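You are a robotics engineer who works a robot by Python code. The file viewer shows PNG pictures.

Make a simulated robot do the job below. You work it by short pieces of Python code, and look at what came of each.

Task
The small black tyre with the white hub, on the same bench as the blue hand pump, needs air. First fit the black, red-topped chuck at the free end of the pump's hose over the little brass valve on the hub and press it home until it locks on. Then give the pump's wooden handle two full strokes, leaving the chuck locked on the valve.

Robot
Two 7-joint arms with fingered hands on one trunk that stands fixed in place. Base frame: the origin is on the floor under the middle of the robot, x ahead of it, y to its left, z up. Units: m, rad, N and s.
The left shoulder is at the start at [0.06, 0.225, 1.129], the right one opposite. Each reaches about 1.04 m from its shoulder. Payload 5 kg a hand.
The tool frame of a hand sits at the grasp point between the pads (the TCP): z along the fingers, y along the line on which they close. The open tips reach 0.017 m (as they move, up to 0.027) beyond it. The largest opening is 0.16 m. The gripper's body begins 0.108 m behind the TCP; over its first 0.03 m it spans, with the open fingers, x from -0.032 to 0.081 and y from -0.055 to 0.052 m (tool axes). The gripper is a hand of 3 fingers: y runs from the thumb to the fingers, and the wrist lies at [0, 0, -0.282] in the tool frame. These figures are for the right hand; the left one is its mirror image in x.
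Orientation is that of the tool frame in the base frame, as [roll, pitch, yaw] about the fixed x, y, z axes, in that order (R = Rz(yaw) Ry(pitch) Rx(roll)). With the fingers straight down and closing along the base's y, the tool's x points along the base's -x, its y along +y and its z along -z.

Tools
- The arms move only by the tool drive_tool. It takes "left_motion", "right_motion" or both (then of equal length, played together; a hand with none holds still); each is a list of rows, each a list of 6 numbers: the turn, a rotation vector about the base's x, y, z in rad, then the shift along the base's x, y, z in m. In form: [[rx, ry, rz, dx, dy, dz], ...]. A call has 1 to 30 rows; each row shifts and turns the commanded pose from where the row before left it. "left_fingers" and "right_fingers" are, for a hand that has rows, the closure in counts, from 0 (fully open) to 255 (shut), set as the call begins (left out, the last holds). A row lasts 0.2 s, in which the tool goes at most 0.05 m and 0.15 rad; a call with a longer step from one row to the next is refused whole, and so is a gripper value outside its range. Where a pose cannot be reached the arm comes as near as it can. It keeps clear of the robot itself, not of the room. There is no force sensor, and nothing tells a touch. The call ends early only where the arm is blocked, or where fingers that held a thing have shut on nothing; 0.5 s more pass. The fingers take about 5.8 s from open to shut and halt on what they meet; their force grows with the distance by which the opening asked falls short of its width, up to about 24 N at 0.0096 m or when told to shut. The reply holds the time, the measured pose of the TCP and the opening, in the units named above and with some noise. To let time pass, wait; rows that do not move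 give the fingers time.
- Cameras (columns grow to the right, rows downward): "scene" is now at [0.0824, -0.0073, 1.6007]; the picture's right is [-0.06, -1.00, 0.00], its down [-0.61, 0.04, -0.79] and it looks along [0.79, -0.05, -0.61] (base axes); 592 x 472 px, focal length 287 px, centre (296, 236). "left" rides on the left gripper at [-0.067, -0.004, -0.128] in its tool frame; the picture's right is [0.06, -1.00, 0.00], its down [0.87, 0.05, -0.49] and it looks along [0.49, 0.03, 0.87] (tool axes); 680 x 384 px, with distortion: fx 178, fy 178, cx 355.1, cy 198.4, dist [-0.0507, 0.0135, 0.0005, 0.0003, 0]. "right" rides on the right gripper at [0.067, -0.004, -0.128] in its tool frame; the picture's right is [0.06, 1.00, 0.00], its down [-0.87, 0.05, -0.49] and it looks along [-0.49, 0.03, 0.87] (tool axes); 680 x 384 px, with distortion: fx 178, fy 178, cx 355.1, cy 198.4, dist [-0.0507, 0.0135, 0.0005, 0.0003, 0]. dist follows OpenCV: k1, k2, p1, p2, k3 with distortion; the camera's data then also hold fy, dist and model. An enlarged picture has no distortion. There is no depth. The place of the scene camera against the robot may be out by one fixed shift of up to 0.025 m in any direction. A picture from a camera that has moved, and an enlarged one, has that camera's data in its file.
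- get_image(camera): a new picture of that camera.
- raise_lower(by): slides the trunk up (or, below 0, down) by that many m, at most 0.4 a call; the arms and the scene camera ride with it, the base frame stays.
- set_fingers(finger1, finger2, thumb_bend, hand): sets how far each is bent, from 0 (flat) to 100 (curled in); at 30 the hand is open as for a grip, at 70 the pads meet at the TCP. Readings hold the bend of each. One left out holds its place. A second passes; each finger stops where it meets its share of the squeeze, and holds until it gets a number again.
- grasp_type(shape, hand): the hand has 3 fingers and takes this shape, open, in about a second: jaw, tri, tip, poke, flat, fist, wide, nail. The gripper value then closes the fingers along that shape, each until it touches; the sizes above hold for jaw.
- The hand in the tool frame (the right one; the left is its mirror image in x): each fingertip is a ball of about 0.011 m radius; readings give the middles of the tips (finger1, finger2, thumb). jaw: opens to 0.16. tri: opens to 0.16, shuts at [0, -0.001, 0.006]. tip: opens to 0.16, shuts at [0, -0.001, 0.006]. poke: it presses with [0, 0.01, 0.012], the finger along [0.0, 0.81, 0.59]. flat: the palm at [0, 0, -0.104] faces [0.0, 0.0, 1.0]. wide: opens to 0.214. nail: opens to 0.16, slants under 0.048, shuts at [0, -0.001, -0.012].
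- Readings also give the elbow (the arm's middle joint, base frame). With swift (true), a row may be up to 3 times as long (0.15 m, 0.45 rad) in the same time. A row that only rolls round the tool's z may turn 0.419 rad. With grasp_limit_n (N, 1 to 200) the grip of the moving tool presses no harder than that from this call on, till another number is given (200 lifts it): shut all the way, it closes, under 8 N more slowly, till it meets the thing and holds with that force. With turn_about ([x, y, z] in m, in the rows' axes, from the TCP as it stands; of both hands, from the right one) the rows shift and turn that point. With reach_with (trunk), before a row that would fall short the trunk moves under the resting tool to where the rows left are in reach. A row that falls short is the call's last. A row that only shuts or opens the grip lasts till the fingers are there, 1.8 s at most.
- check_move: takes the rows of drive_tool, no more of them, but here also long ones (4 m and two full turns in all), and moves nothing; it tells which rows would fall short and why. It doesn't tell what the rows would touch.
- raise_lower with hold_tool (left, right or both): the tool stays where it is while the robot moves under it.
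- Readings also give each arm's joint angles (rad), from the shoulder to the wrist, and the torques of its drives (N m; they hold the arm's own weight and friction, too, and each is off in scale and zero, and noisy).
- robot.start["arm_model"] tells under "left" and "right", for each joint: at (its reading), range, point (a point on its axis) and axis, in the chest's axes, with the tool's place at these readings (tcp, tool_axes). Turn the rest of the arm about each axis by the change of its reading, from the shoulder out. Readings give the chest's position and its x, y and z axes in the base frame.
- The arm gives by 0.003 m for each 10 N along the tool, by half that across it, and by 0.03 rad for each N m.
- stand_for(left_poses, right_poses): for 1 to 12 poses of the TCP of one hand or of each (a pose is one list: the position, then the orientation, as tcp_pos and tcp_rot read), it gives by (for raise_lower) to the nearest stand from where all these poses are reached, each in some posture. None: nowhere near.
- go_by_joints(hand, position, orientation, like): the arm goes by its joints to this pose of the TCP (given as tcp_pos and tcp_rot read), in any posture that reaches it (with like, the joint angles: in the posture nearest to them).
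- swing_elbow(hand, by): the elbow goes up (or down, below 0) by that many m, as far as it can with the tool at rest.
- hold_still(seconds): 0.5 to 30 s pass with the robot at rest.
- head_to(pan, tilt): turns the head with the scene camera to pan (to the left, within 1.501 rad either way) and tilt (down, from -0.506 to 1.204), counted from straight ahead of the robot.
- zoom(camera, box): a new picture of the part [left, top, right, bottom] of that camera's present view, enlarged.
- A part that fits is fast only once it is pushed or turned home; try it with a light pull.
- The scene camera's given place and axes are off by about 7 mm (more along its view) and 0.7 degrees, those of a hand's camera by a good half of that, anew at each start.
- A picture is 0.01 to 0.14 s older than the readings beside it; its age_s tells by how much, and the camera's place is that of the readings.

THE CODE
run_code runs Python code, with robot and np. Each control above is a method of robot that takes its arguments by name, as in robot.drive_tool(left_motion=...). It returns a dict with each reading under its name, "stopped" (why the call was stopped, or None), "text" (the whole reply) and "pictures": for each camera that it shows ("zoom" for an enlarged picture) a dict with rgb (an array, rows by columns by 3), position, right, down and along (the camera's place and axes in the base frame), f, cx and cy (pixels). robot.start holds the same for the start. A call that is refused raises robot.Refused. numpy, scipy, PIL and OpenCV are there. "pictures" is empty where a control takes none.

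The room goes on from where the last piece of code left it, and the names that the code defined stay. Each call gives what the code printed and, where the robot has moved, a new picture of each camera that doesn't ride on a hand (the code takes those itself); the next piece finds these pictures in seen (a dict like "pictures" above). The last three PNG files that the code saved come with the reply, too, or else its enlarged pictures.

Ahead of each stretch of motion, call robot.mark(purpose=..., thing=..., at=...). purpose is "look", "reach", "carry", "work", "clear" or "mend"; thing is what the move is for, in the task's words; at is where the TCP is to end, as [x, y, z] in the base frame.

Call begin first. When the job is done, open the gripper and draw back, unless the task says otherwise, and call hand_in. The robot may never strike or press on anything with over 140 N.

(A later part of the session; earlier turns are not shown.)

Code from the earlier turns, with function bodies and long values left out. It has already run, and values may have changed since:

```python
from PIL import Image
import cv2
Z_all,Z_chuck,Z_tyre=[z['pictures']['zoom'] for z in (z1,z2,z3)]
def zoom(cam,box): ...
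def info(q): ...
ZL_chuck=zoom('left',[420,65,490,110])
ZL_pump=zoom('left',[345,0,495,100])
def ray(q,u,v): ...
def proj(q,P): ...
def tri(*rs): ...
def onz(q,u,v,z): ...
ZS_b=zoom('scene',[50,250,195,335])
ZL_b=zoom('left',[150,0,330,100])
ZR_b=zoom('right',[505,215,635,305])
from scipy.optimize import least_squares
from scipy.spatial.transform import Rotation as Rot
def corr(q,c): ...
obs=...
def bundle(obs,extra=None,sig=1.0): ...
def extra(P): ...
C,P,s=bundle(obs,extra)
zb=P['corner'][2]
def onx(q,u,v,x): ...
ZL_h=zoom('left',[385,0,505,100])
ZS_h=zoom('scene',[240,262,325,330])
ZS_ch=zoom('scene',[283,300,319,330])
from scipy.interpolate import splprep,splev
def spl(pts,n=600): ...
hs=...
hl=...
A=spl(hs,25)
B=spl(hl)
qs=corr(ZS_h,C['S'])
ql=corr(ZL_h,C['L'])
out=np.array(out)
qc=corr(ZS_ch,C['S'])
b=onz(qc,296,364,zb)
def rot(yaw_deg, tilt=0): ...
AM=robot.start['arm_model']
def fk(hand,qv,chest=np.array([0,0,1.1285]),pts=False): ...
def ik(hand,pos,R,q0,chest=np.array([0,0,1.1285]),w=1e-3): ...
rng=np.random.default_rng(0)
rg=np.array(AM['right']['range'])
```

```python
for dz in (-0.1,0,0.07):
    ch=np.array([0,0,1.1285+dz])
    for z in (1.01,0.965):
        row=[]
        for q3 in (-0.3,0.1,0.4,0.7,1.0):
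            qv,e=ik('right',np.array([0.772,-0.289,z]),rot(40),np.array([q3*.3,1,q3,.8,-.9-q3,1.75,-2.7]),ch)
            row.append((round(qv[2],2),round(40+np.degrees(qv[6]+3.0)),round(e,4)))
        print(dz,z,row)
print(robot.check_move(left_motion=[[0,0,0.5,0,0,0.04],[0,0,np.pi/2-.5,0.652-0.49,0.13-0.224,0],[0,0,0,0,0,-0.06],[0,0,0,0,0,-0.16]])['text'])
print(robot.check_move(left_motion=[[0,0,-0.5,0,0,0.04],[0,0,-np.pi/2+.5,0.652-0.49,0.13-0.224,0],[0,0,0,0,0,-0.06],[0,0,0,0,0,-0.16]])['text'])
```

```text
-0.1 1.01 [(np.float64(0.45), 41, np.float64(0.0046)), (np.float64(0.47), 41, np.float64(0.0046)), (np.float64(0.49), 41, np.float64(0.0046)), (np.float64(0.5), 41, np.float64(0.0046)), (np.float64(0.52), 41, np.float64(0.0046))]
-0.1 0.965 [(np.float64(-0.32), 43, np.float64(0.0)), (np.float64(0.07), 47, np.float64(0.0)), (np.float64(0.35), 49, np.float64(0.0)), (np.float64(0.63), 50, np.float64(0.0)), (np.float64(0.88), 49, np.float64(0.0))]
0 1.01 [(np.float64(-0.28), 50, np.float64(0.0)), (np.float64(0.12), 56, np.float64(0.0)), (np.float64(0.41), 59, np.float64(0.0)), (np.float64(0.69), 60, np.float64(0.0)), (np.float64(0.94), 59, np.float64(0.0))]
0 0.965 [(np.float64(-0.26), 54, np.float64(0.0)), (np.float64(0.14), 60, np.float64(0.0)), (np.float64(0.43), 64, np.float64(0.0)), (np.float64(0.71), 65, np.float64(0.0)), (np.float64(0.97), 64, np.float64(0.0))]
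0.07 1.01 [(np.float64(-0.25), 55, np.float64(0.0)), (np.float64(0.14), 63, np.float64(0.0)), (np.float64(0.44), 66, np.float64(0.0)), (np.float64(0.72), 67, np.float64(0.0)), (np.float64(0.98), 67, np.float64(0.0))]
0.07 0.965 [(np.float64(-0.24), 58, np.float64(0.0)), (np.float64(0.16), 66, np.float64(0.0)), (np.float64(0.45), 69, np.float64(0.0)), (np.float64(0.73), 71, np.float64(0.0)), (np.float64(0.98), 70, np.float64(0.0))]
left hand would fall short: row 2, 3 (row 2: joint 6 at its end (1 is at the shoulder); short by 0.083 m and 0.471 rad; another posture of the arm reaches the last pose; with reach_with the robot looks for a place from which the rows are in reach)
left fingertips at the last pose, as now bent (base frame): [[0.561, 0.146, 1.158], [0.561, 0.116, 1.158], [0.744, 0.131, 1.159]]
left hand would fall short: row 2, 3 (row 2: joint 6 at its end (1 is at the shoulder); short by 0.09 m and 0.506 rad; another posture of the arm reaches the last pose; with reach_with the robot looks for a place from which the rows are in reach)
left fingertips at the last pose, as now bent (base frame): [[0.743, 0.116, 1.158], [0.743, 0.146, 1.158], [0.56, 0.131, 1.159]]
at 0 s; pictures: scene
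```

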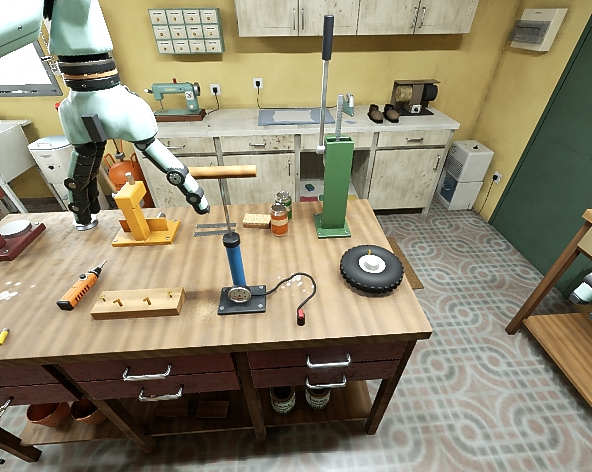

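```python
ST=robot.start
def upd(r):
    global ST; ST=r; return r
def pose(h): return np.array(ST[h+'_tcp_pos'],float),Rot.from_euler('xyz',ST[h+'_tcp_rot'])
def show(h):
    print('t',ST['t'],'stopped',ST['stopped'])
    for k in ('_tcp_pos','_tcp_rot','_opening','_bend','_fingertips','_joint angles','_joint torques','_elbow'): print(' ',k,np.array(ST[h+k]).tolist())
    print('  chest',ST['chest position'])
def ease(n):
    if n<=2: return np.linspace(0,1,n+1)
    w=np.minimum(np.minimum(np.arange(1,n+1),np.arange(n,0,-1)),3.0); return np.r_[0,np.cumsum(w)]/w.sum()
def path_rows(p0,R0_,ctrl,R1=None,step=0.04,astep=0.12,n=None):
    # Bezier curve from p0 over the control points, the turn spread along it
    pts=np.array([p0]+list(ctrl),float); s=np.linspace(0,1,400)
    from math import comb
    k=len(pts)-1
    B=sum(comb(k,i)*(s**i*(1-s)**(k-i))[:,None]*pts[i] for i in range(k+1))
    L=np.r_[0,np.cumsum(np.linalg.norm(np.diff(B,axis=0),axis=1))]
    rv=np.zeros(3) if R1 is None else (R1*R0_.inv()).as_rotvec()
    if n is None:
        for n in range(1,31):
            m=np.diff(ease(n)).max()
            if m*L[-1]<=step and m*np.linalg.norm(rv)<=astep: break
    e=ease(n)
    Q=np.array([np.interp(e*L[-1],L,B[:,j]) for j in range(3)]).T
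    return [list(map(float,np.r_[rv*(e[i+1]-e[i]),Q[i+1]-Q[i]])) for i in range(n)]
pre=np.array([0.558,-0.042,0.985])
robot.mark(purpose='reach',thing='black, red-topped chuck',at=[0.558,-0.042,0.93])
upd(robot.raise_lower(by=0.07))
p0,R_=pose('right')
rows=path_rows(p0,R_,[[0.53,-0.08,1.15],pre],rot(0),step=0.045)
c=robot.check_move(right_motion=rows);print(len(rows),c['text'])
if 'every row' in c['text']:
    upd(robot.drive_tool(right_motion=rows,right_fingers=150)); show('right')
R1=robot.get_image(camera='right')['pictures']['right']
Image.fromarray(R1['rgb']).resize((1360,768),Image.LANCZOS).save('R1.png')
```

```text
17 every row is in reach
right fingertips at the last pose, as now bent (base frame): [[0.543, 0.048, 0.98], [0.573, 0.048, 0.979], [0.558, -0.134, 0.981]]
t 5.3 stopped None
  _tcp_pos [0.5574, -0.04, 0.9854]
  _tcp_rot [3.141, -0.003, 3.142]
  _opening 0.0665
  _bend [54.0, 54.0, 53.0]
  _fingertips [[0.0144, 0.0433, 0.0056], [-0.0152, 0.0426, 0.0059], [-0.0001, -0.0446, 0.0047]]
  _joint angles [-0.428, 0.749, -0.068, 1.784, -0.641, 0.915, -1.129]
  _joint torques [-7.52, -21.17, 3.6, -7.06, 0.05, -0.18, 0.08]
  _elbow [0.3366, -0.2021, 1.4948]
  chest [0.0006, 0.0005, 1.1983]
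at 5 s; pictures: scene, R1.png
```

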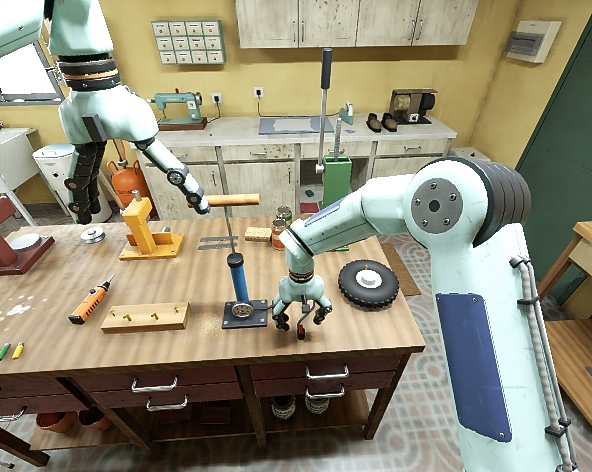

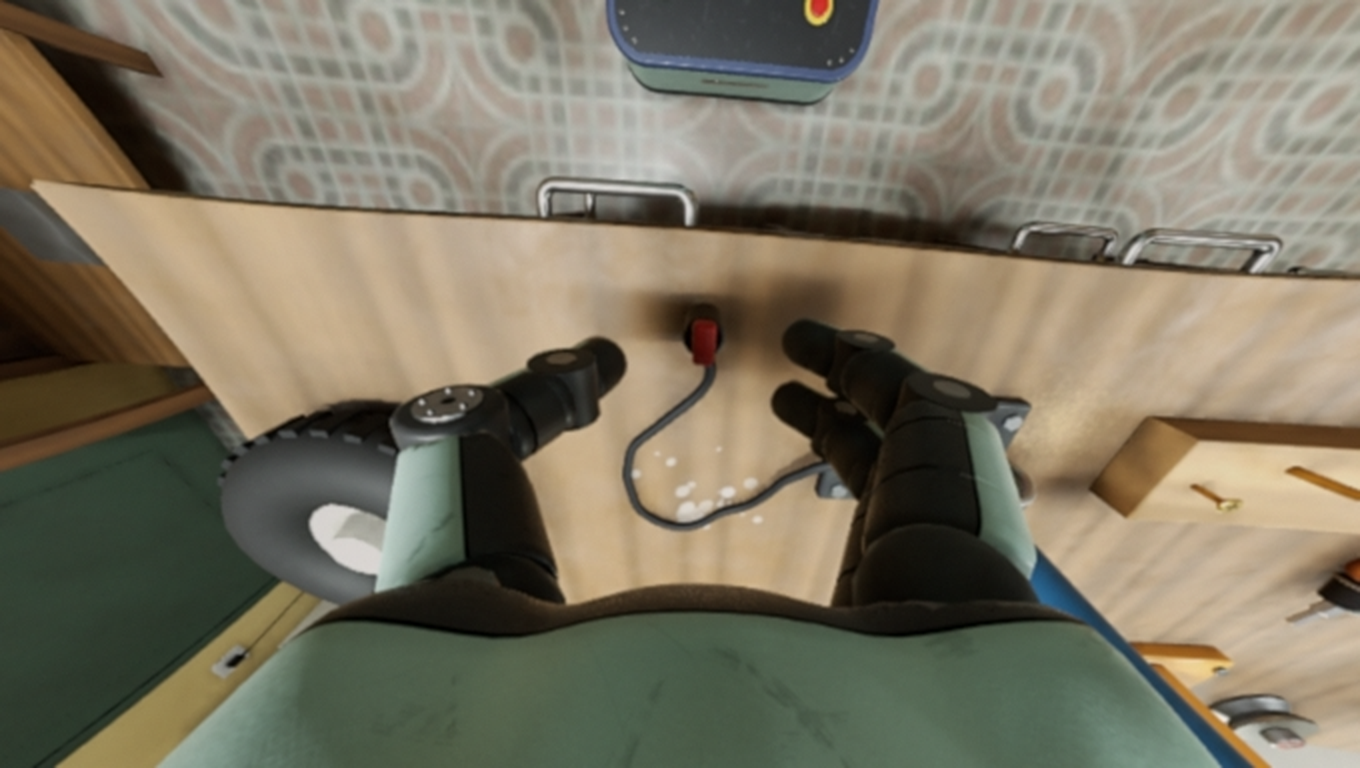

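```python
S1=seen['scene']
ZR1=zoom('right',[285,135,430,220]); info(ZR1)
ZS1=zoom('scene',[265,295,340,350]); info(ZS1)
ZL1=zoom('left',[400,50,520,130]); info(ZL1)
```

```text
{'position': [0.4907, -0.0452, 1.1141], 'right': [-0.0603, 0.9982, -0.0008], 'down': [0.8691, 0.0529, 0.4919], 'along': [0.491, 0.0291, -0.8707], 'f': 795.8, 'cx': 329.2, 'cy': 287.6, 'age_s': 0.117} (385, 680, 3)
{'position': [0.0824, -0.0071, 1.6706], 'right': [-0.0643, -0.9979, 0.0001], 'down': [-0.6129, 0.0394, -0.7891], 'along': [0.7875, -0.0508, -0.6142], 'f': 2265.0, 'cx': 244.7, 'cy': -446.8, 'age_s': 0.095} (472, 592, 3)
{'position': [0.5565, 0.2205, 1.5414], 'right': [-0.0625, -0.9981, 0.0002], 'down': [-0.8698, 0.0547, 0.4905], 'along': [-0.4895, 0.0305, -0.8715], 'f': 788.5, 'cx': -143.9, 'cy': 691.0, 'age_s': 0.104} (385, 680, 3)
at 5 s; pictures: 035_zoom.png, 036_zoom.png, 037_zoom.png
```

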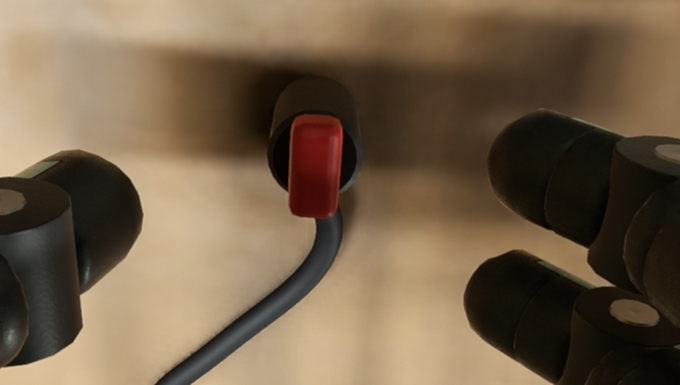

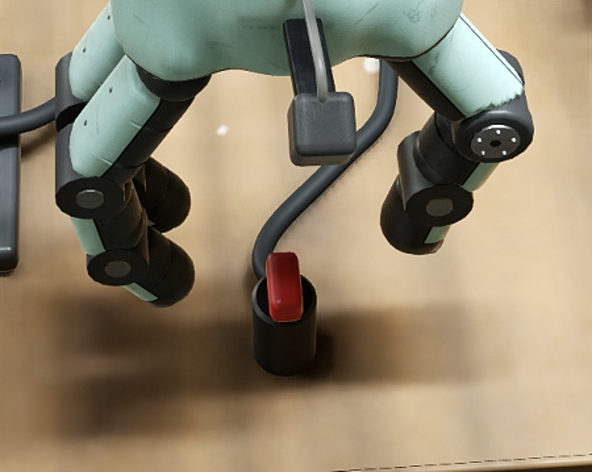

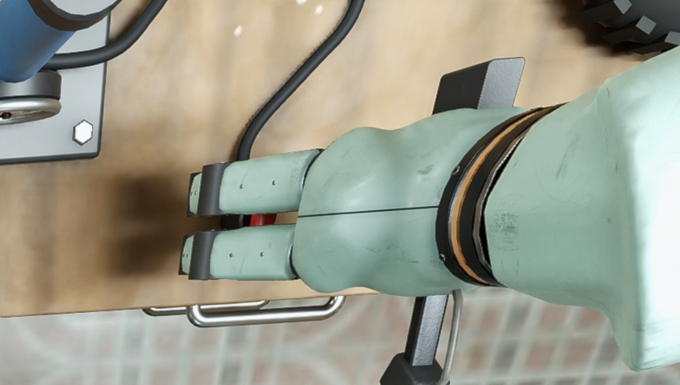

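```python
ZR1b=zoom('right',[295,205,445,285])
ZR1c=zoom('right',[490,185,640,275])
ZS1v=zoom('scene',[348,256,388,291])
T,Rr=pose('right')
tips=T+Rr.apply(np.array([[0.015,0.0435,0.0057],[-0.015,0.0435,0.0057],[0,-0.0447,0.005]]))
for t_ in tips: print(t_,proj(corr(ZR1,C['R']),t_),proj(ZR1,t_),proj(corr(ZS1,C['S']),t_))
```

```text
[0.5424 0.0035 0.9798] [564.7864 175.3599] [581.6591 184.6374] [158.144  263.3838]
[0.5724 0.0035 0.9797] [533.9323 311.8793] [549.0619 324.8978] [154.9319 191.8224]
[ 0.5574 -0.0847  0.9804] [ 94.3788 223.1379] [ 96.2125 234.393 ] [403.2092 210.7463]
at 5 s; pictures: 038_zoom.png, 039_zoom.png, 040_zoom.png
```

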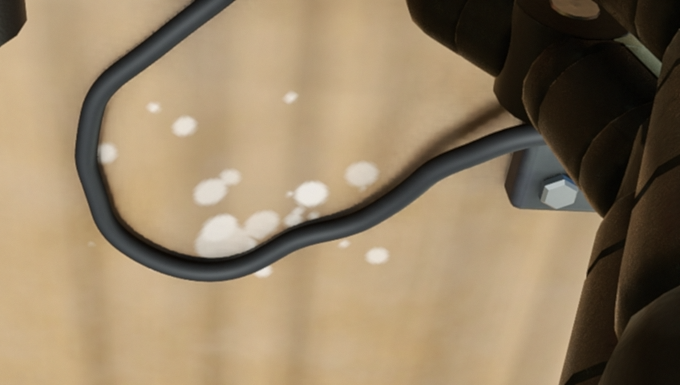

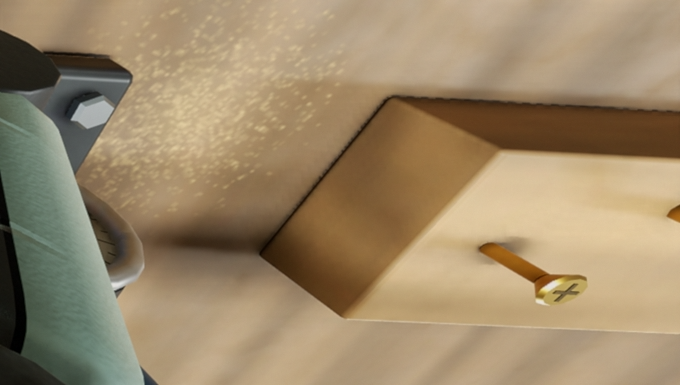

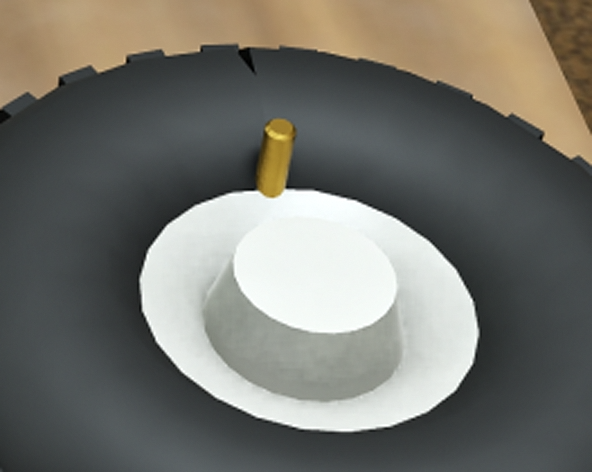

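```python
obs['red']=[('S',ZS_ch,296,200),('L',ZL_chuck,352,241),('R',ZR1,315.5,172),('S',ZS1,285.5,279)]
obs['b2'].append(('R',ZR1c,94,113))
obs['b1'].append(('L',ZL1,82,131))
obs['b4']=[('S',Z_chuck,68,159.5),('R',ZR1b,560.5,194)]
obs['scr1'].append(('R',ZR1c,565,293))
obs['c1'].append(('R',ZR1c,344,318))
obs['c4']=[('S',ZS_b,517,301),('L',ZL_b,638,307),('R',ZR_b,254,78),('R',ZR1c,499,150)]
obs['s1']=[('S',Z_chuck,253.5,206),('L',ZL_pump,446,186),('R',ZR1b,290,97),('S',ZS1,222,130)]
obs['s2']=[('S',Z_chuck,321,180),('L',ZL_pump,508,151),('R',ZR1b,184,126)]
obs['s3']=[('S',Z_chuck,172,103.5),('L',ZL_pump,406,31),('R',ZR1b,377,256)]
obs['vtip'].append(('S',ZS1v,280.5,126))
obs['hub'].append(('S',ZS1v,315.5,275))
obs['corner'].append(('R',R1,17,91))
obs['f1']=[('R',ZR1,549,170),('S',ZS1,162,274)]
obs['f2']=[('R',ZR1,520,305),('S',ZS1,160,203)]
obs['th']=[('R',ZR1,82,209),('S',ZS1,412,223)]
KN={'f1':tips[0],'f2':tips[1],'th':tips[2]}
def bundle2(obs,extra,sig=1.0):
    names=list(obs)
    P0=np.array([KN[n] if n in KN else tri(*[ray(corr(q,C[c]),u,v) for c,q,u,v in obs[n]])[0] for n in names])
    ix={'S':0,'L':1,'R':2}
    views=sorted({tuple(q['position']) for n in names for _,q,_,_ in obs[n]}); vi={v:i for i,v in enumerate(views)}; nv=len(views)
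    pri=np.array([[.014]*3+[.008]*3,[.003]*3+[.005]*3,[.003]*3+[.005]*3]); pv=np.array([.0005]*3+[.001]*3)
    def res(x):
        Cc=x[:18].reshape(3,6);V=x[18:18+6*nv].reshape(nv,6);Pp=x[18+6*nv:].reshape(-1,3);r=list((Cc/pri).ravel())+list((V/pv).ravel())
        cache={}
        for n,Pn in zip(names,Pp):
            for c,q,u,v in obs[n]:
                if id(q) not in cache: cache[id(q)]=corr(q,Cc[ix[c]]+V[vi[tuple(q['position'])]])
                s=np.hypot(sig,q['f']*0.0004/np.linalg.norm(P0[names.index(n)]-q['position']))
                r+=list((proj(cache[id(q)],Pn)-[u,v])/s)
            if n in KN: r+=list((Pn-KN[n])/.0007)
        r+=extra(dict(zip(names,Pp)))
        return np.array(r)
    s=least_squares(res,np.r_[np.zeros(18+6*nv),P0.ravel()],x_scale=0.001)
    return dict(zip('SLR',s.x[:18].reshape(3,6))),dict(zip(names,s.x[18+6*nv:].reshape(-1,3))),s,dict(zip(views,s.x[18:18+6*nv].reshape(nv,6)))
def extra(P):
    return [(P[a][2]-P[b][2])/.0005 for a,b in (('b1','b2'),('b3','b2'),('b4','b2'),('c1','c2'),('c3','c2'),('c4','c2'),('s1','s2'),('s3','s2'))]+[(P['corner'][2]+.0007-P['s1'][2])/.001]
C,P,s,VW=bundle2(obs,extra)
print(C,s.cost)
for n in P: print(n,P[n])
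def cam(q,c): return corr(q,C[c]+VW.get(tuple(q['position']),np.zeros(6)))
def overlay(q,c,circles,name,k=2,gamma=0.55,crop=None):
    im=(255*(q['rgb']/255.)**gamma).astype(np.uint8); im=cv2.resize(im,None,fx=k,fy=k,interpolation=cv2.INTER_CUBIC); qq=cam(q,c)
    for cen,r_ in circles:
        for a in np.linspace(0,2*np.pi,48,endpoint=False):
            u=proj(qq,np.array(cen)+r_*np.array([np.cos(a),np.sin(a),0]))*k
            cv2.circle(im,(int(round(u[0])),int(round(u[1]))),1,(0,255,0),-1)
    if crop: im=im[crop[1]*k:crop[3]*k,crop[0]*k:crop[2]*k]
    Image.fromarray(im).save(name)
zb=P['s1'][2]
bt=tri(ray(cam(ZS_ch,'S'),297,250),ray(cam(ZR1,'R'),315,152),ray(cam(ZL_chuck,'L'),334,243));print(bt)
cc=bt[0]
cs=[([cc[0],cc[1],zb],.012),(cc,.012)]
overlay(ZR1,'R',cs,'o1.png',3,crop=(200,30,450,280));overlay(ZS_ch,'S',cs,'o2.png');overlay(ZL_chuck,'L',cs,'o3.png',3,crop=(200,100,450,330))
```

```text
{'S': array([-0.0089,  0.0091, -0.0024, -0.0045, -0.0013,  0.0073]), 'L': array([ 0.0032, -0.0025,  0.004 ,  0.0033, -0.0061, -0.0053]), 'R': array([ 0.0032,  0.0041, -0.007 , -0.0035,  0.0069, -0.0011])} 30.643647242733554
red [ 0.5609 -0.0403  0.9447]
b1 [0.6154 0.0732 0.9171]
b2 [0.6152 0.1855 0.917 ]
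b3 [0.6876 0.1855 0.917 ]
rodcap [0.6508 0.1298 1.1497]
vtip [ 0.7741 -0.2857  0.9715]
vbase [ 0.7725 -0.286   0.9505]
hub [ 0.7303 -0.2843  0.9629]
corner [ 0.5082 -0.4001  0.8988]
scr1 [0.6513 0.3343 0.9542]
scr2 [0.652  0.5254 0.9525]
btn [0.7505 0.6324 0.9453]
c1 [0.6908 0.3105 0.9322]
c2 [0.6912 0.5489 0.9318]
c3 [0.6129 0.5493 0.9316]
b4 [0.687  0.0735 0.9171]
c4 [0.6121 0.3099 0.9313]
s1 [ 0.6633 -0.0232  0.8998]
s2 [ 0.6788 -0.0606  0.8998]
s3 [0.7408 0.0178 0.8998]
f1 [0.5428 0.0038 0.9798]
f2 [0.5726 0.0037 0.9797]
th [ 0.5568 -0.0852  0.9802]
(array([ 0.5605, -0.0406,  0.9315]), [0.0002, 0.0007, 0.0005])
at 5 s; pictures: o1.png, o2.png, o3.png
```

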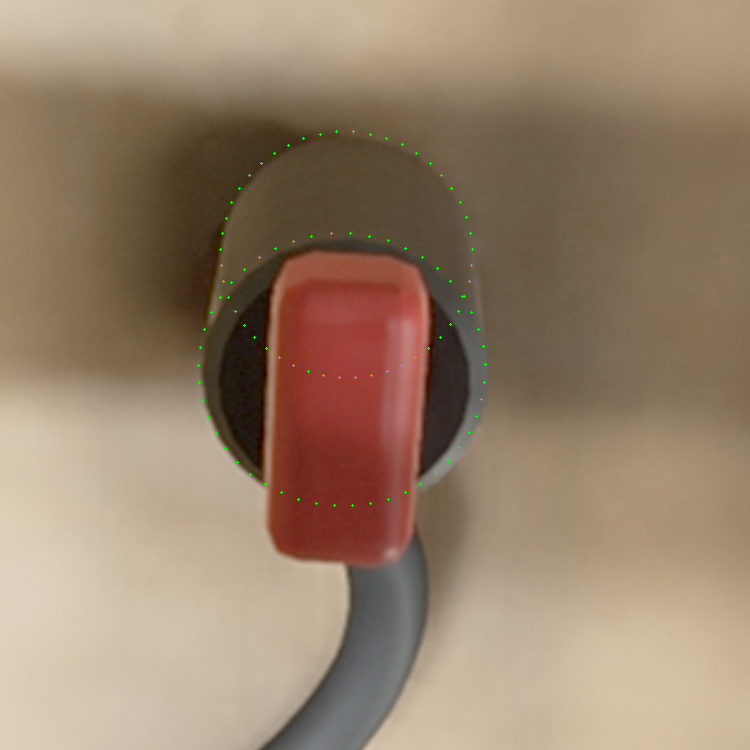

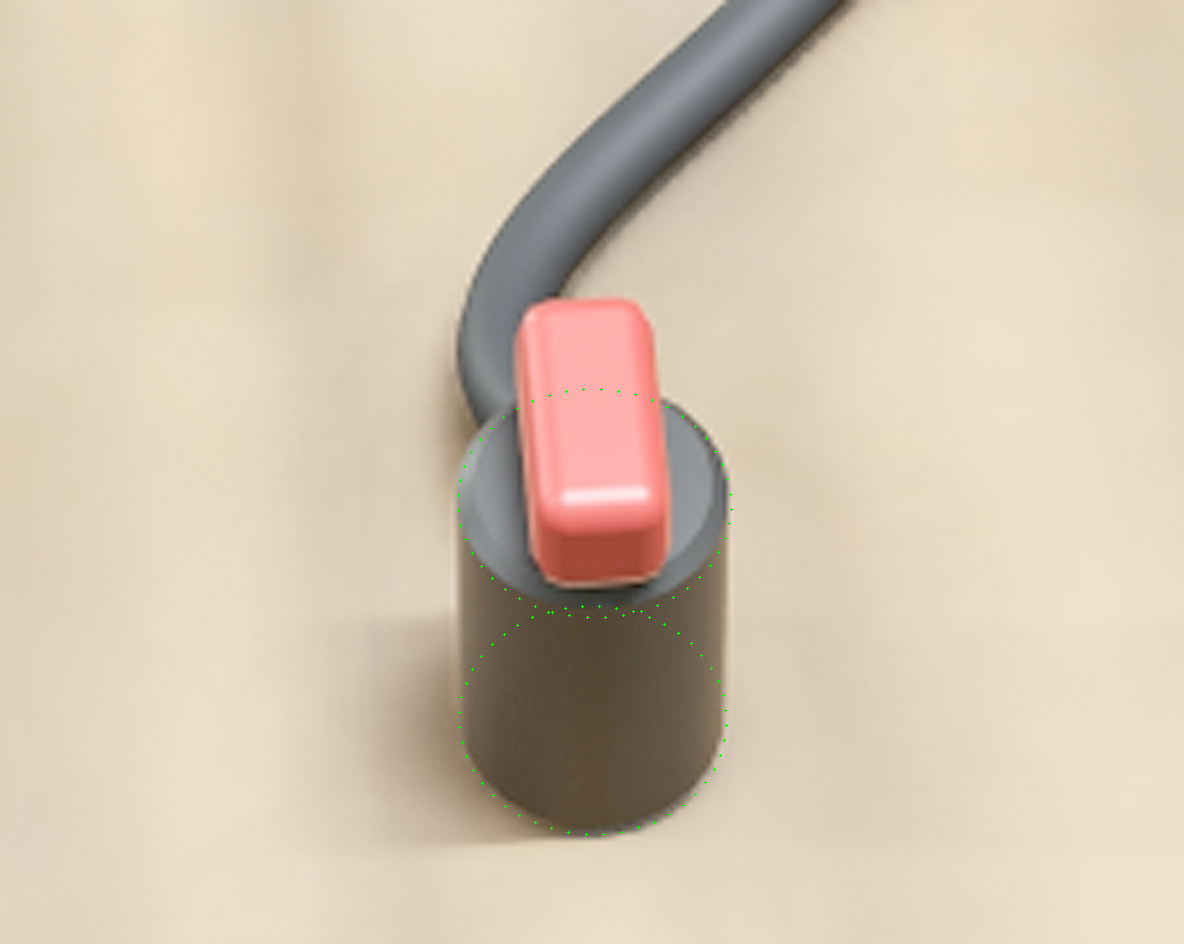

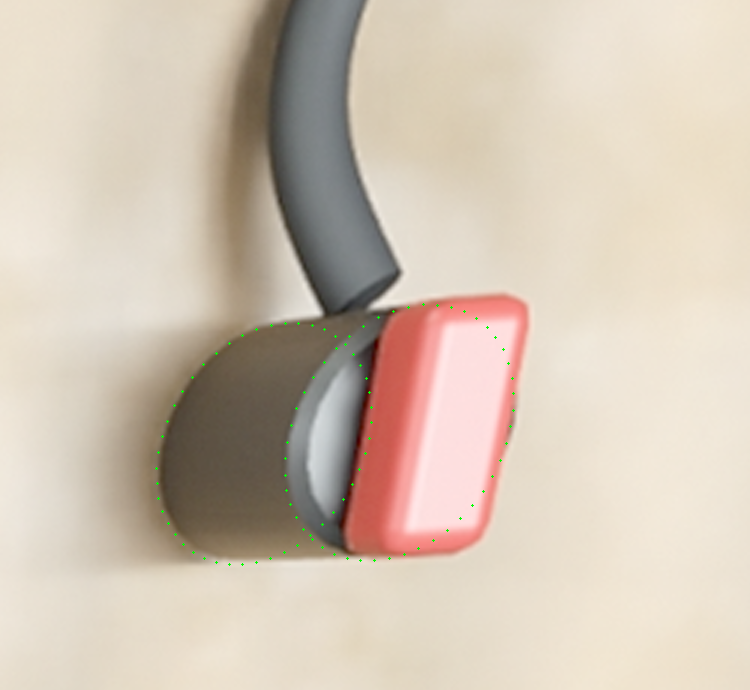

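```python
g=np.array([0.5605,-0.0429,0.9325])
robot.mark(purpose='reach',thing='black, red-topped chuck',at=g.tolist())
p0=np.array([0.5576,-0.0408,0.9855]);R_=rot(0)
upd(robot.drive_tool(right_motion=path_rows(p0,R_,[g],None,step=0.02),right_fingers=190)); show('right')
ZR2=zoom('right',[300,145,415,225]); info(ZR2)
overlay(ZR2,'R',cs,'o1.png',2)
```

```text
t 6.7 stopped None
  _tcp_pos [0.5609, -0.0447, 0.9351]
  _tcp_rot [3.141, -0.001, 3.142]
  _opening 0.0418
  _bend [60.0, 60.0, 60.0]
  _fingertips [[0.0152, 0.0311, 0.0069], [-0.0152, 0.0313, 0.0067], [0.0002, -0.0294, 0.0043]]
  _joint angles [-0.398, 0.834, -0.082, 1.792, -0.641, 0.794, -1.077]
  _joint torques [-8.51, -22.44, 3.14, -6.54, -0.01, -0.23, 0.07]
  _elbow [0.3612, -0.1904, 1.4654]
  chest [0.0005, 0.0004, 1.1983]
{'position': [0.4934, -0.0486, 1.0614], 'right': [-0.0602, 0.9982, -0.0], 'down': [0.8692, 0.0524, 0.4917], 'along': [0.4908, 0.0296, -0.8708], 'f': 848.2, 'cx': 328.3, 'cy': 257.1, 'age_s': 0.093} (385, 680, 3)
at 7 s; pictures: scene, o1.png
```

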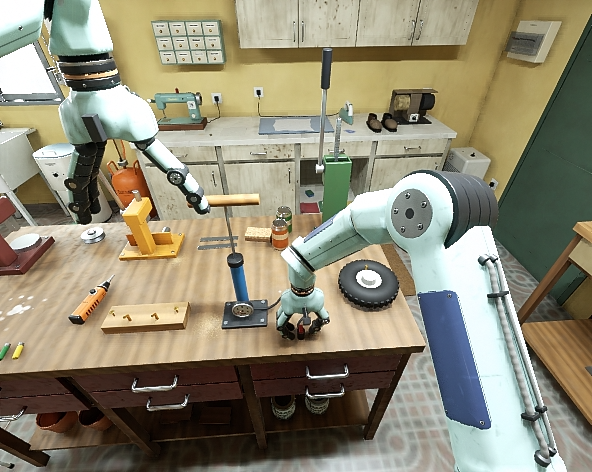

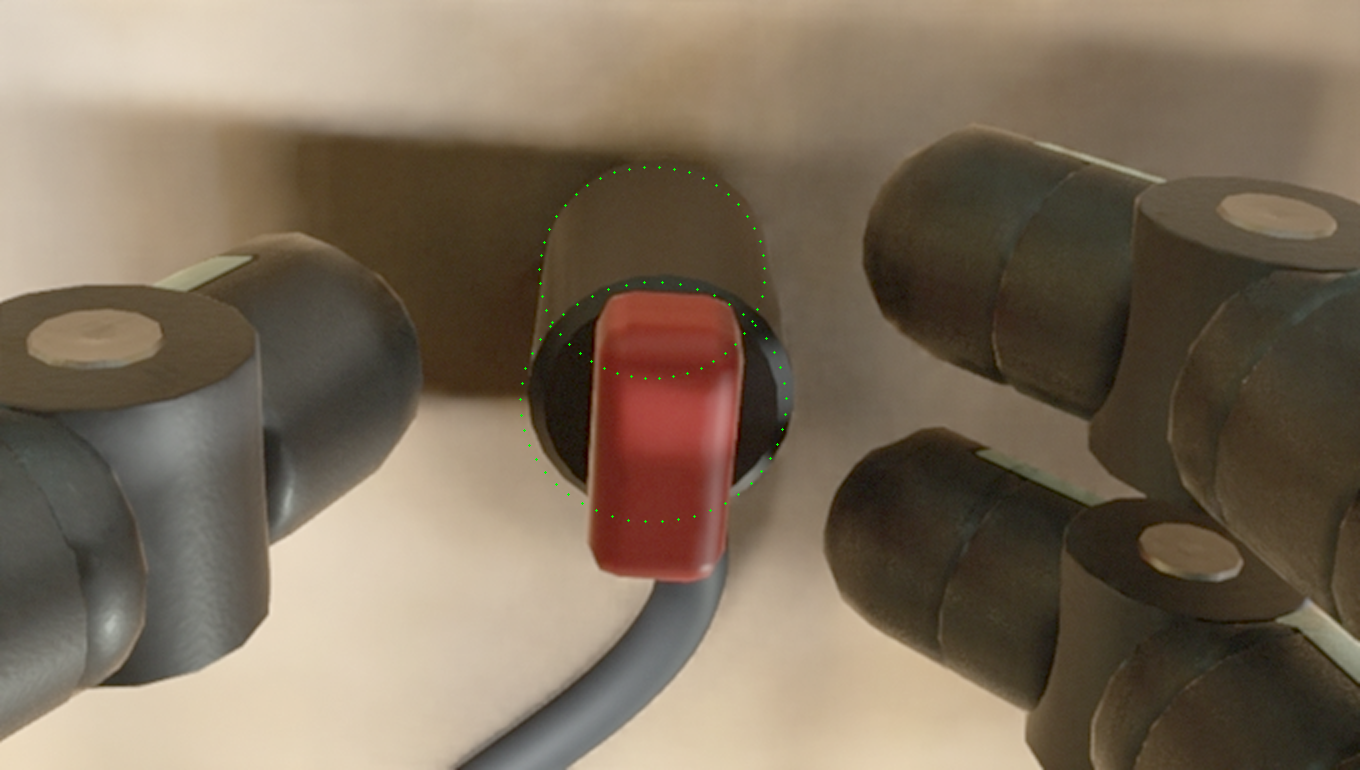

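```python
def fkp(h):
    return fk(h,ST[h+'_joint angles'],np.array([0,0,ST['chest position'][2]]))[0]
print(fkp('right'))
upd(robot.drive_tool(right_motion=[[0,0,0,0,0.0008,-0.002],[0]*6,[0]*6,[0]*6,[0]*6],right_fingers=255)); show('right');print(fkp('right'))
ZR3=zoom('right',[300,145,415,225]); info(ZR3)
overlay(ZR3,'R',cs,'o1.png',2)
ZS3=zoom('scene',[275,305,330,349]); overlay(ZS3,'S',cs,'o2.png',2)
```

```text
[ 0.5621 -0.0435  0.9337]
t 8.2 stopped None
  _tcp_pos [0.5613, -0.0414, 0.9308]
  _tcp_rot [3.141, -0.001, 3.142]
  _opening 0.0119
  _bend [67.0, 67.0, 67.0]
  _fingertips [[0.0161, 0.0165, 0.0063], [-0.0144, 0.016, 0.0054], [0.0002, -0.0177, 0.0046]]
  _joint angles [-0.4, 0.84, -0.082, 1.796, -0.641, 0.787, -1.07]
  _joint torques [-8.25, -21.54, 3.55, -6.81, -0.02, -0.17, 0.02]
  _elbow [0.3617, -0.1894, 1.4657]
  chest [0.0007, 0.0004, 1.1983]
[ 0.5597 -0.0419  0.9301]
{'position': [0.4927, -0.0469, 1.0588], 'right': [-0.0631, 0.998, -0.0005], 'down': [0.8689, 0.0552, 0.4918], 'along': [0.4908, 0.0305, -0.8707], 'f': 848.2, 'cx': 328.3, 'cy': 257.1, 'age_s': 0.103} (385, 680, 3)
at 8 s; pictures: scene, o1.png, o2.png
```

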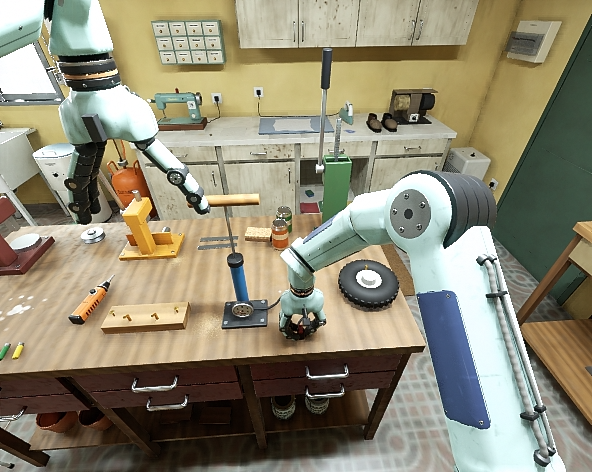

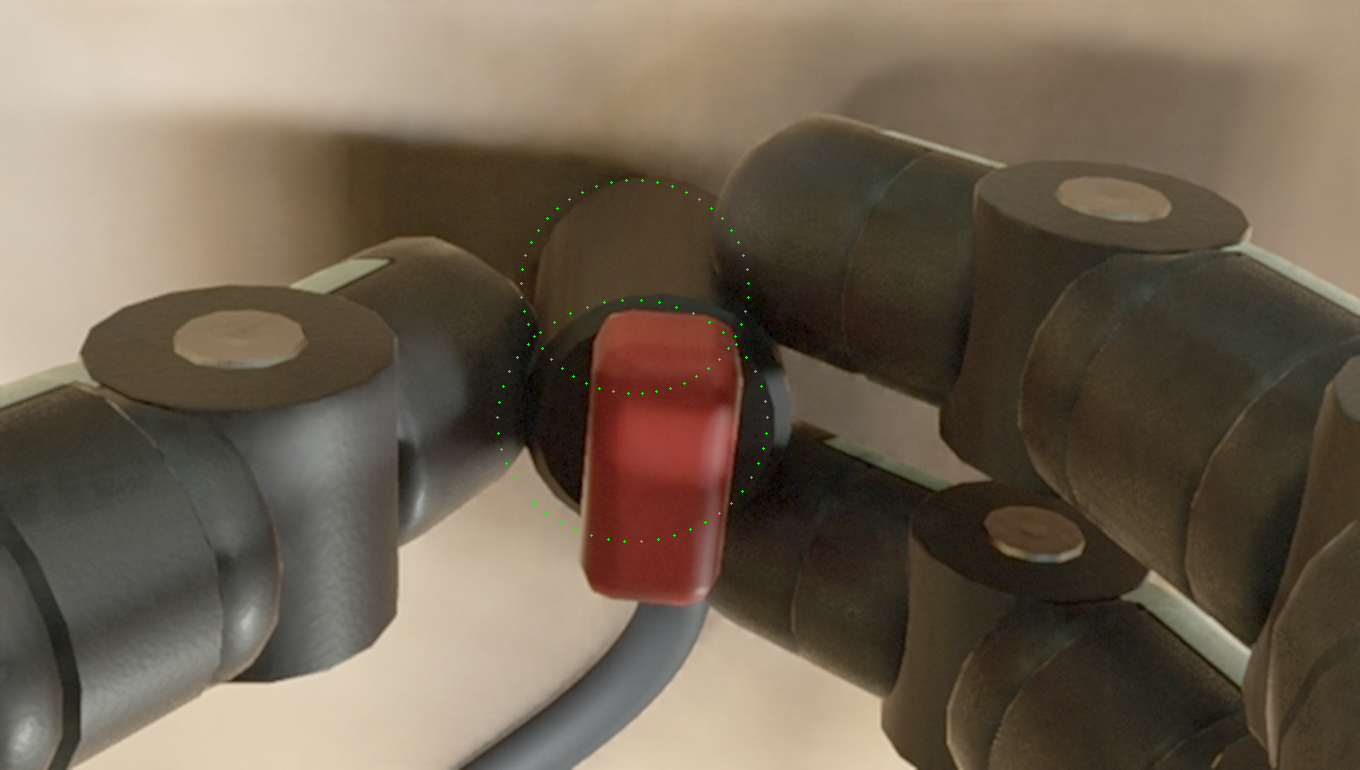

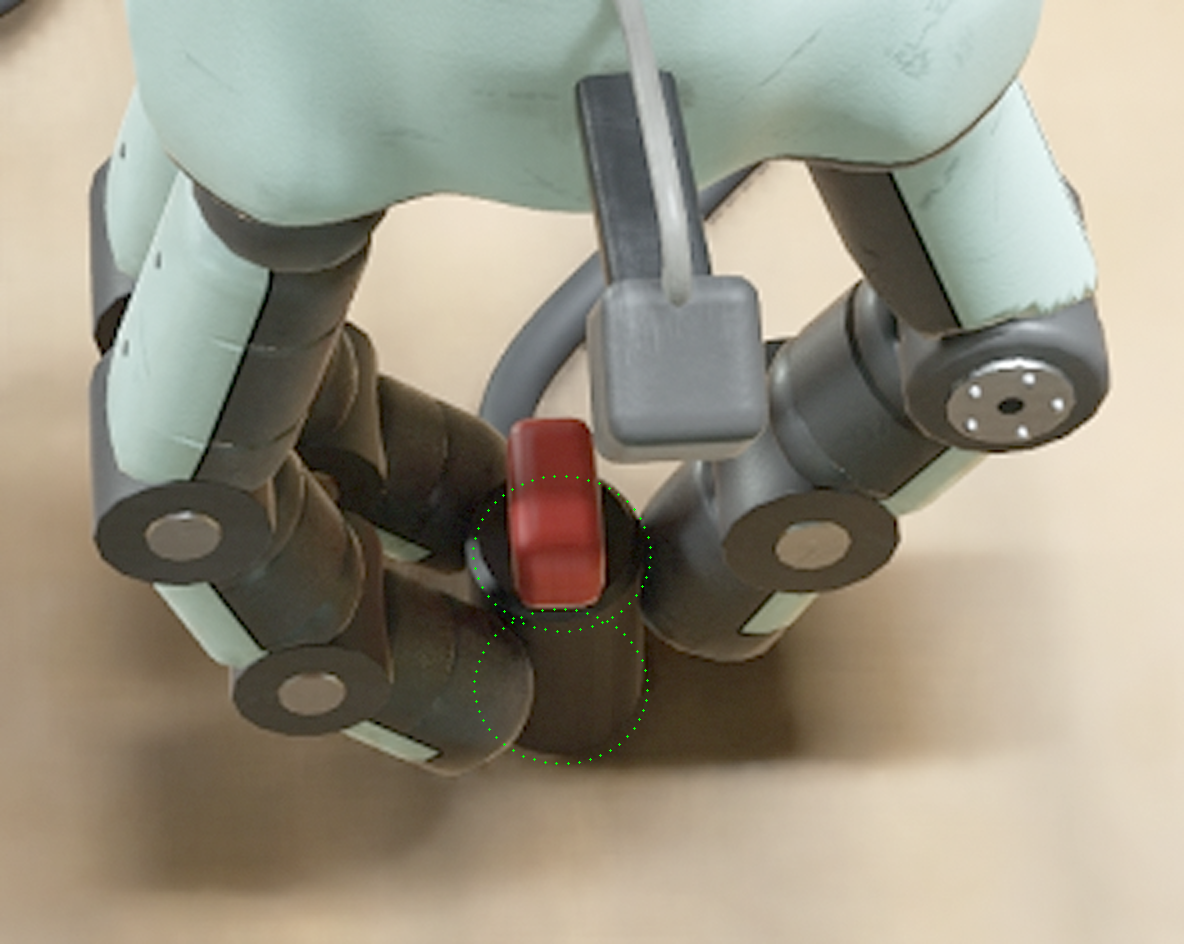

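```python
p0=np.array([0.5603,-0.0425,0.931])
h1=np.array([0.760,-0.272,1.022])
rows=path_rows(p0,rot(0),[[0.5603,-0.0425,1.04],[0.62,-0.11,1.03],h1],rot(60),step=0.03,astep=0.09)
c=robot.check_move(right_motion=rows+[[0,0,0,0.018,-0.016,-0.008],[0,0,0,0,0,-0.04]]);print(len(rows),c['text'])
if 'every row' in c['text']:
    robot.mark(purpose='carry',thing='black, red-topped chuck',at=[0.775,-0.286,1.01])
    upd(robot.drive_tool(right_motion=rows)); show('right');print(fkp('right'))
    R4=robot.get_image(camera='right')['pictures']['right']
    Image.fromarray(R4['rgb']).resize((1360,768),Image.LANCZOS).save('R1.png')
    vs=[(P['vtip'],.004),(P['vbase'],.004)]
    ZR4=zoom('right',[300,125,415,205]); info(ZR4)
    overlay(ZR4,'R',vs,'o1.png',2)
    ZS4=zoom('scene',[335,235,400,287]); overlay(ZS4,'S',vs,'o2.png',2)
```

```text
15 every row is in reach
right fingertips at the last pose, as now bent (base frame): [[0.756, -0.293, 0.968], [0.772, -0.267, 0.968], [0.793, -0.297, 0.969]]
t 11.8 stopped None
  _tcp_pos [0.7587, -0.2719, 1.0201]
  _tcp_rot [3.14, -0.001, -2.095]
  _opening 0.0111
  _bend [67.0, 67.0, 67.0]
  _fingertips [[0.0158, 0.0169, 0.0075], [-0.0144, 0.016, 0.0054], [0.0, -0.0165, 0.0033]]
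  _joint angles [0.051, 0.972, 0.094, 0.937, -0.887, 1.504, -2.911]
  _joint torques [-10.72, -29.31, 3.41, -9.03, -0.14, -0.26, 0.11]
  _elbow [0.4128, -0.3043, 1.3769]
  chest [0.0008, 0.0006, 1.1983]
[ 0.7599 -0.2711  1.0219]
{'position': [0.7291, -0.3325, 1.1492], 'right': [-0.8959, 0.4442, 0.0019], 'down': [0.3879, 0.7802, 0.4906], 'along': [0.2165, 0.4403, -0.8713], 'f': 844.5, 'cx': 328.5, 'cy': 353.2, 'age_s': 0.102} (385, 680, 3)
at 12 s; pictures: scene, R1.png, o1.png, o2.png
```

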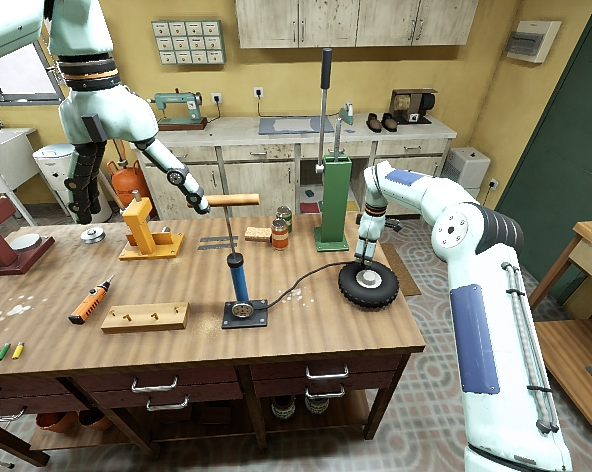

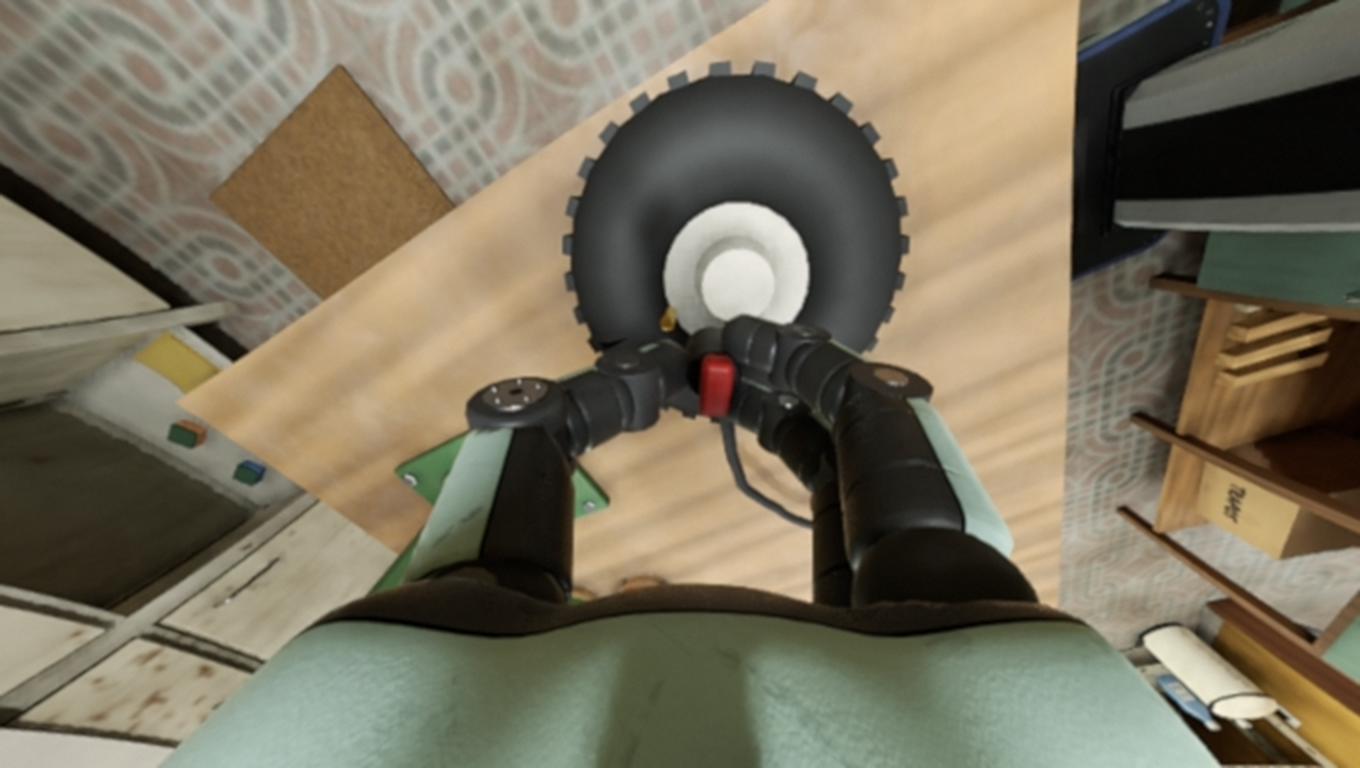

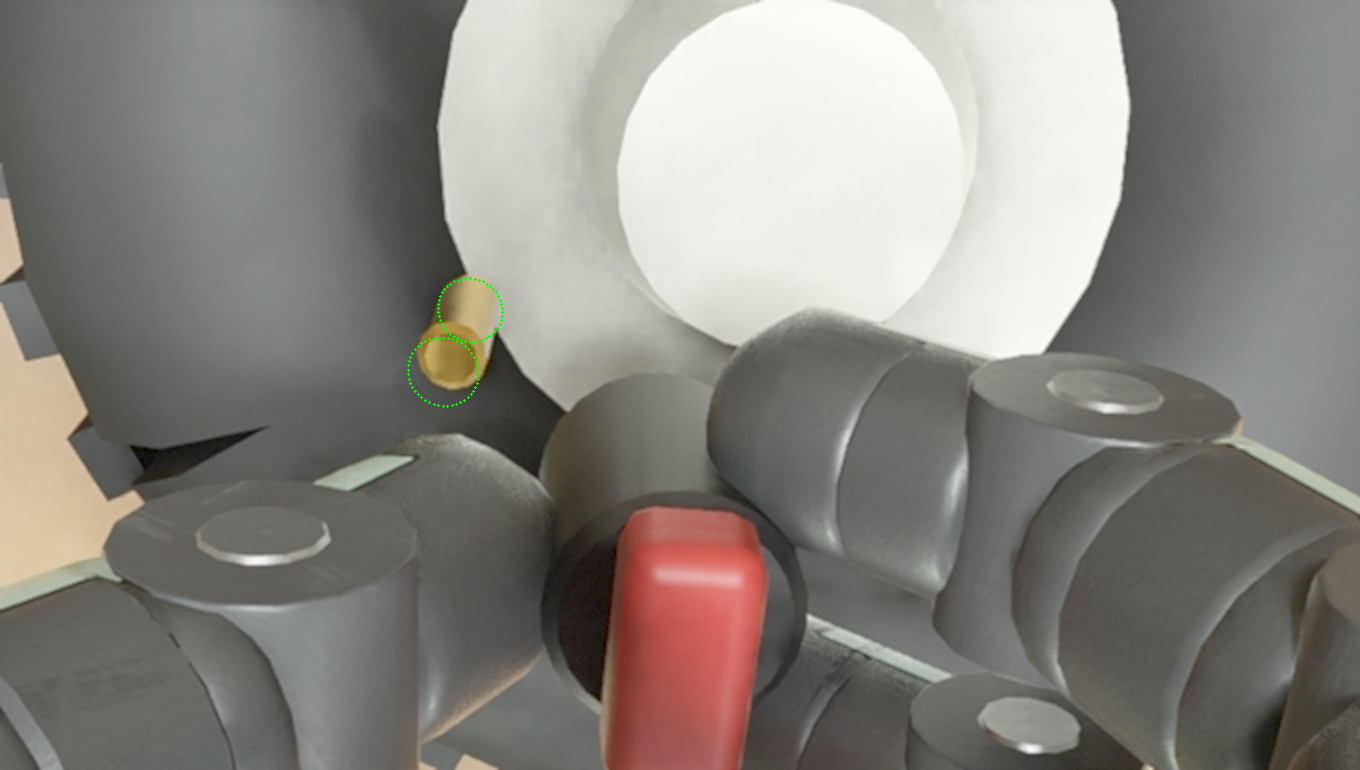

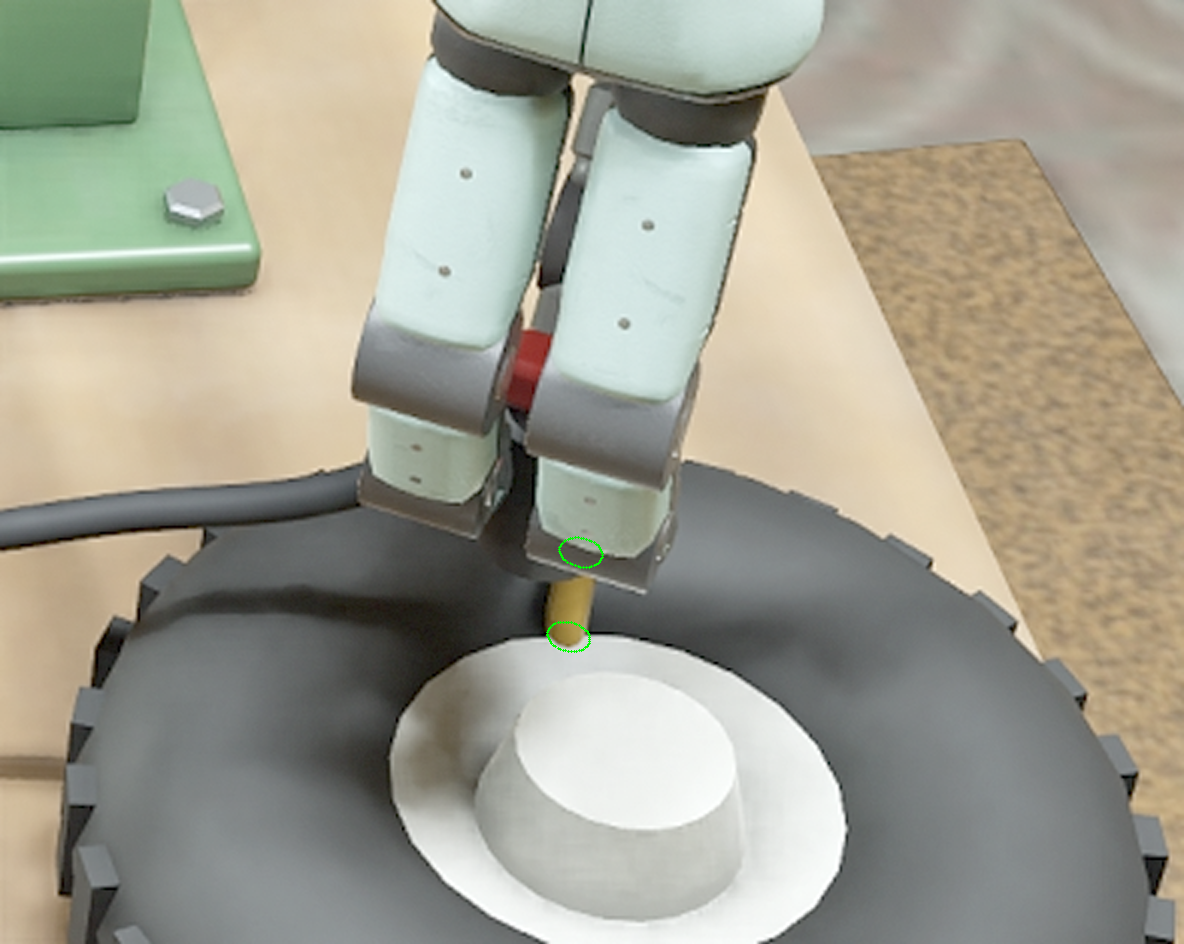

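```python
ZR5=zoom('right',[305,143,405,207]); info(ZR5)
ZS5=zoom('scene',[346,252,386,284]); info(ZS5)
overlay(ZR5,'R',[],'o1.png',4,gamma=0.5,crop=(160,20,460,340))
overlay(ZS5,'S',[],'o2.png',3,gamma=0.5,crop=(130,80,430,380))
```

```text
{'position': [0.7291, -0.3325, 1.1492], 'right': [-0.8959, 0.4442, 0.0019], 'down': [0.3879, 0.7802, 0.4906], 'along': [0.2165, 0.4403, -0.8713], 'f': 1061.8, 'cx': 340.7, 'cy': 333.5, 'age_s': 0.102} (385, 680, 3)
{'position': [0.0828, -0.0069, 1.6706], 'right': [-0.0643, -0.9979, 0.0002], 'down': [-0.6131, 0.0393, -0.789], 'along': [0.7874, -0.0508, -0.6144], 'f': 4232.5, 'cx': -736.5, 'cy': -236.0, 'age_s': 0.114} (472, 592, 3)
at 12 s; pictures: o1.png, o2.png
```

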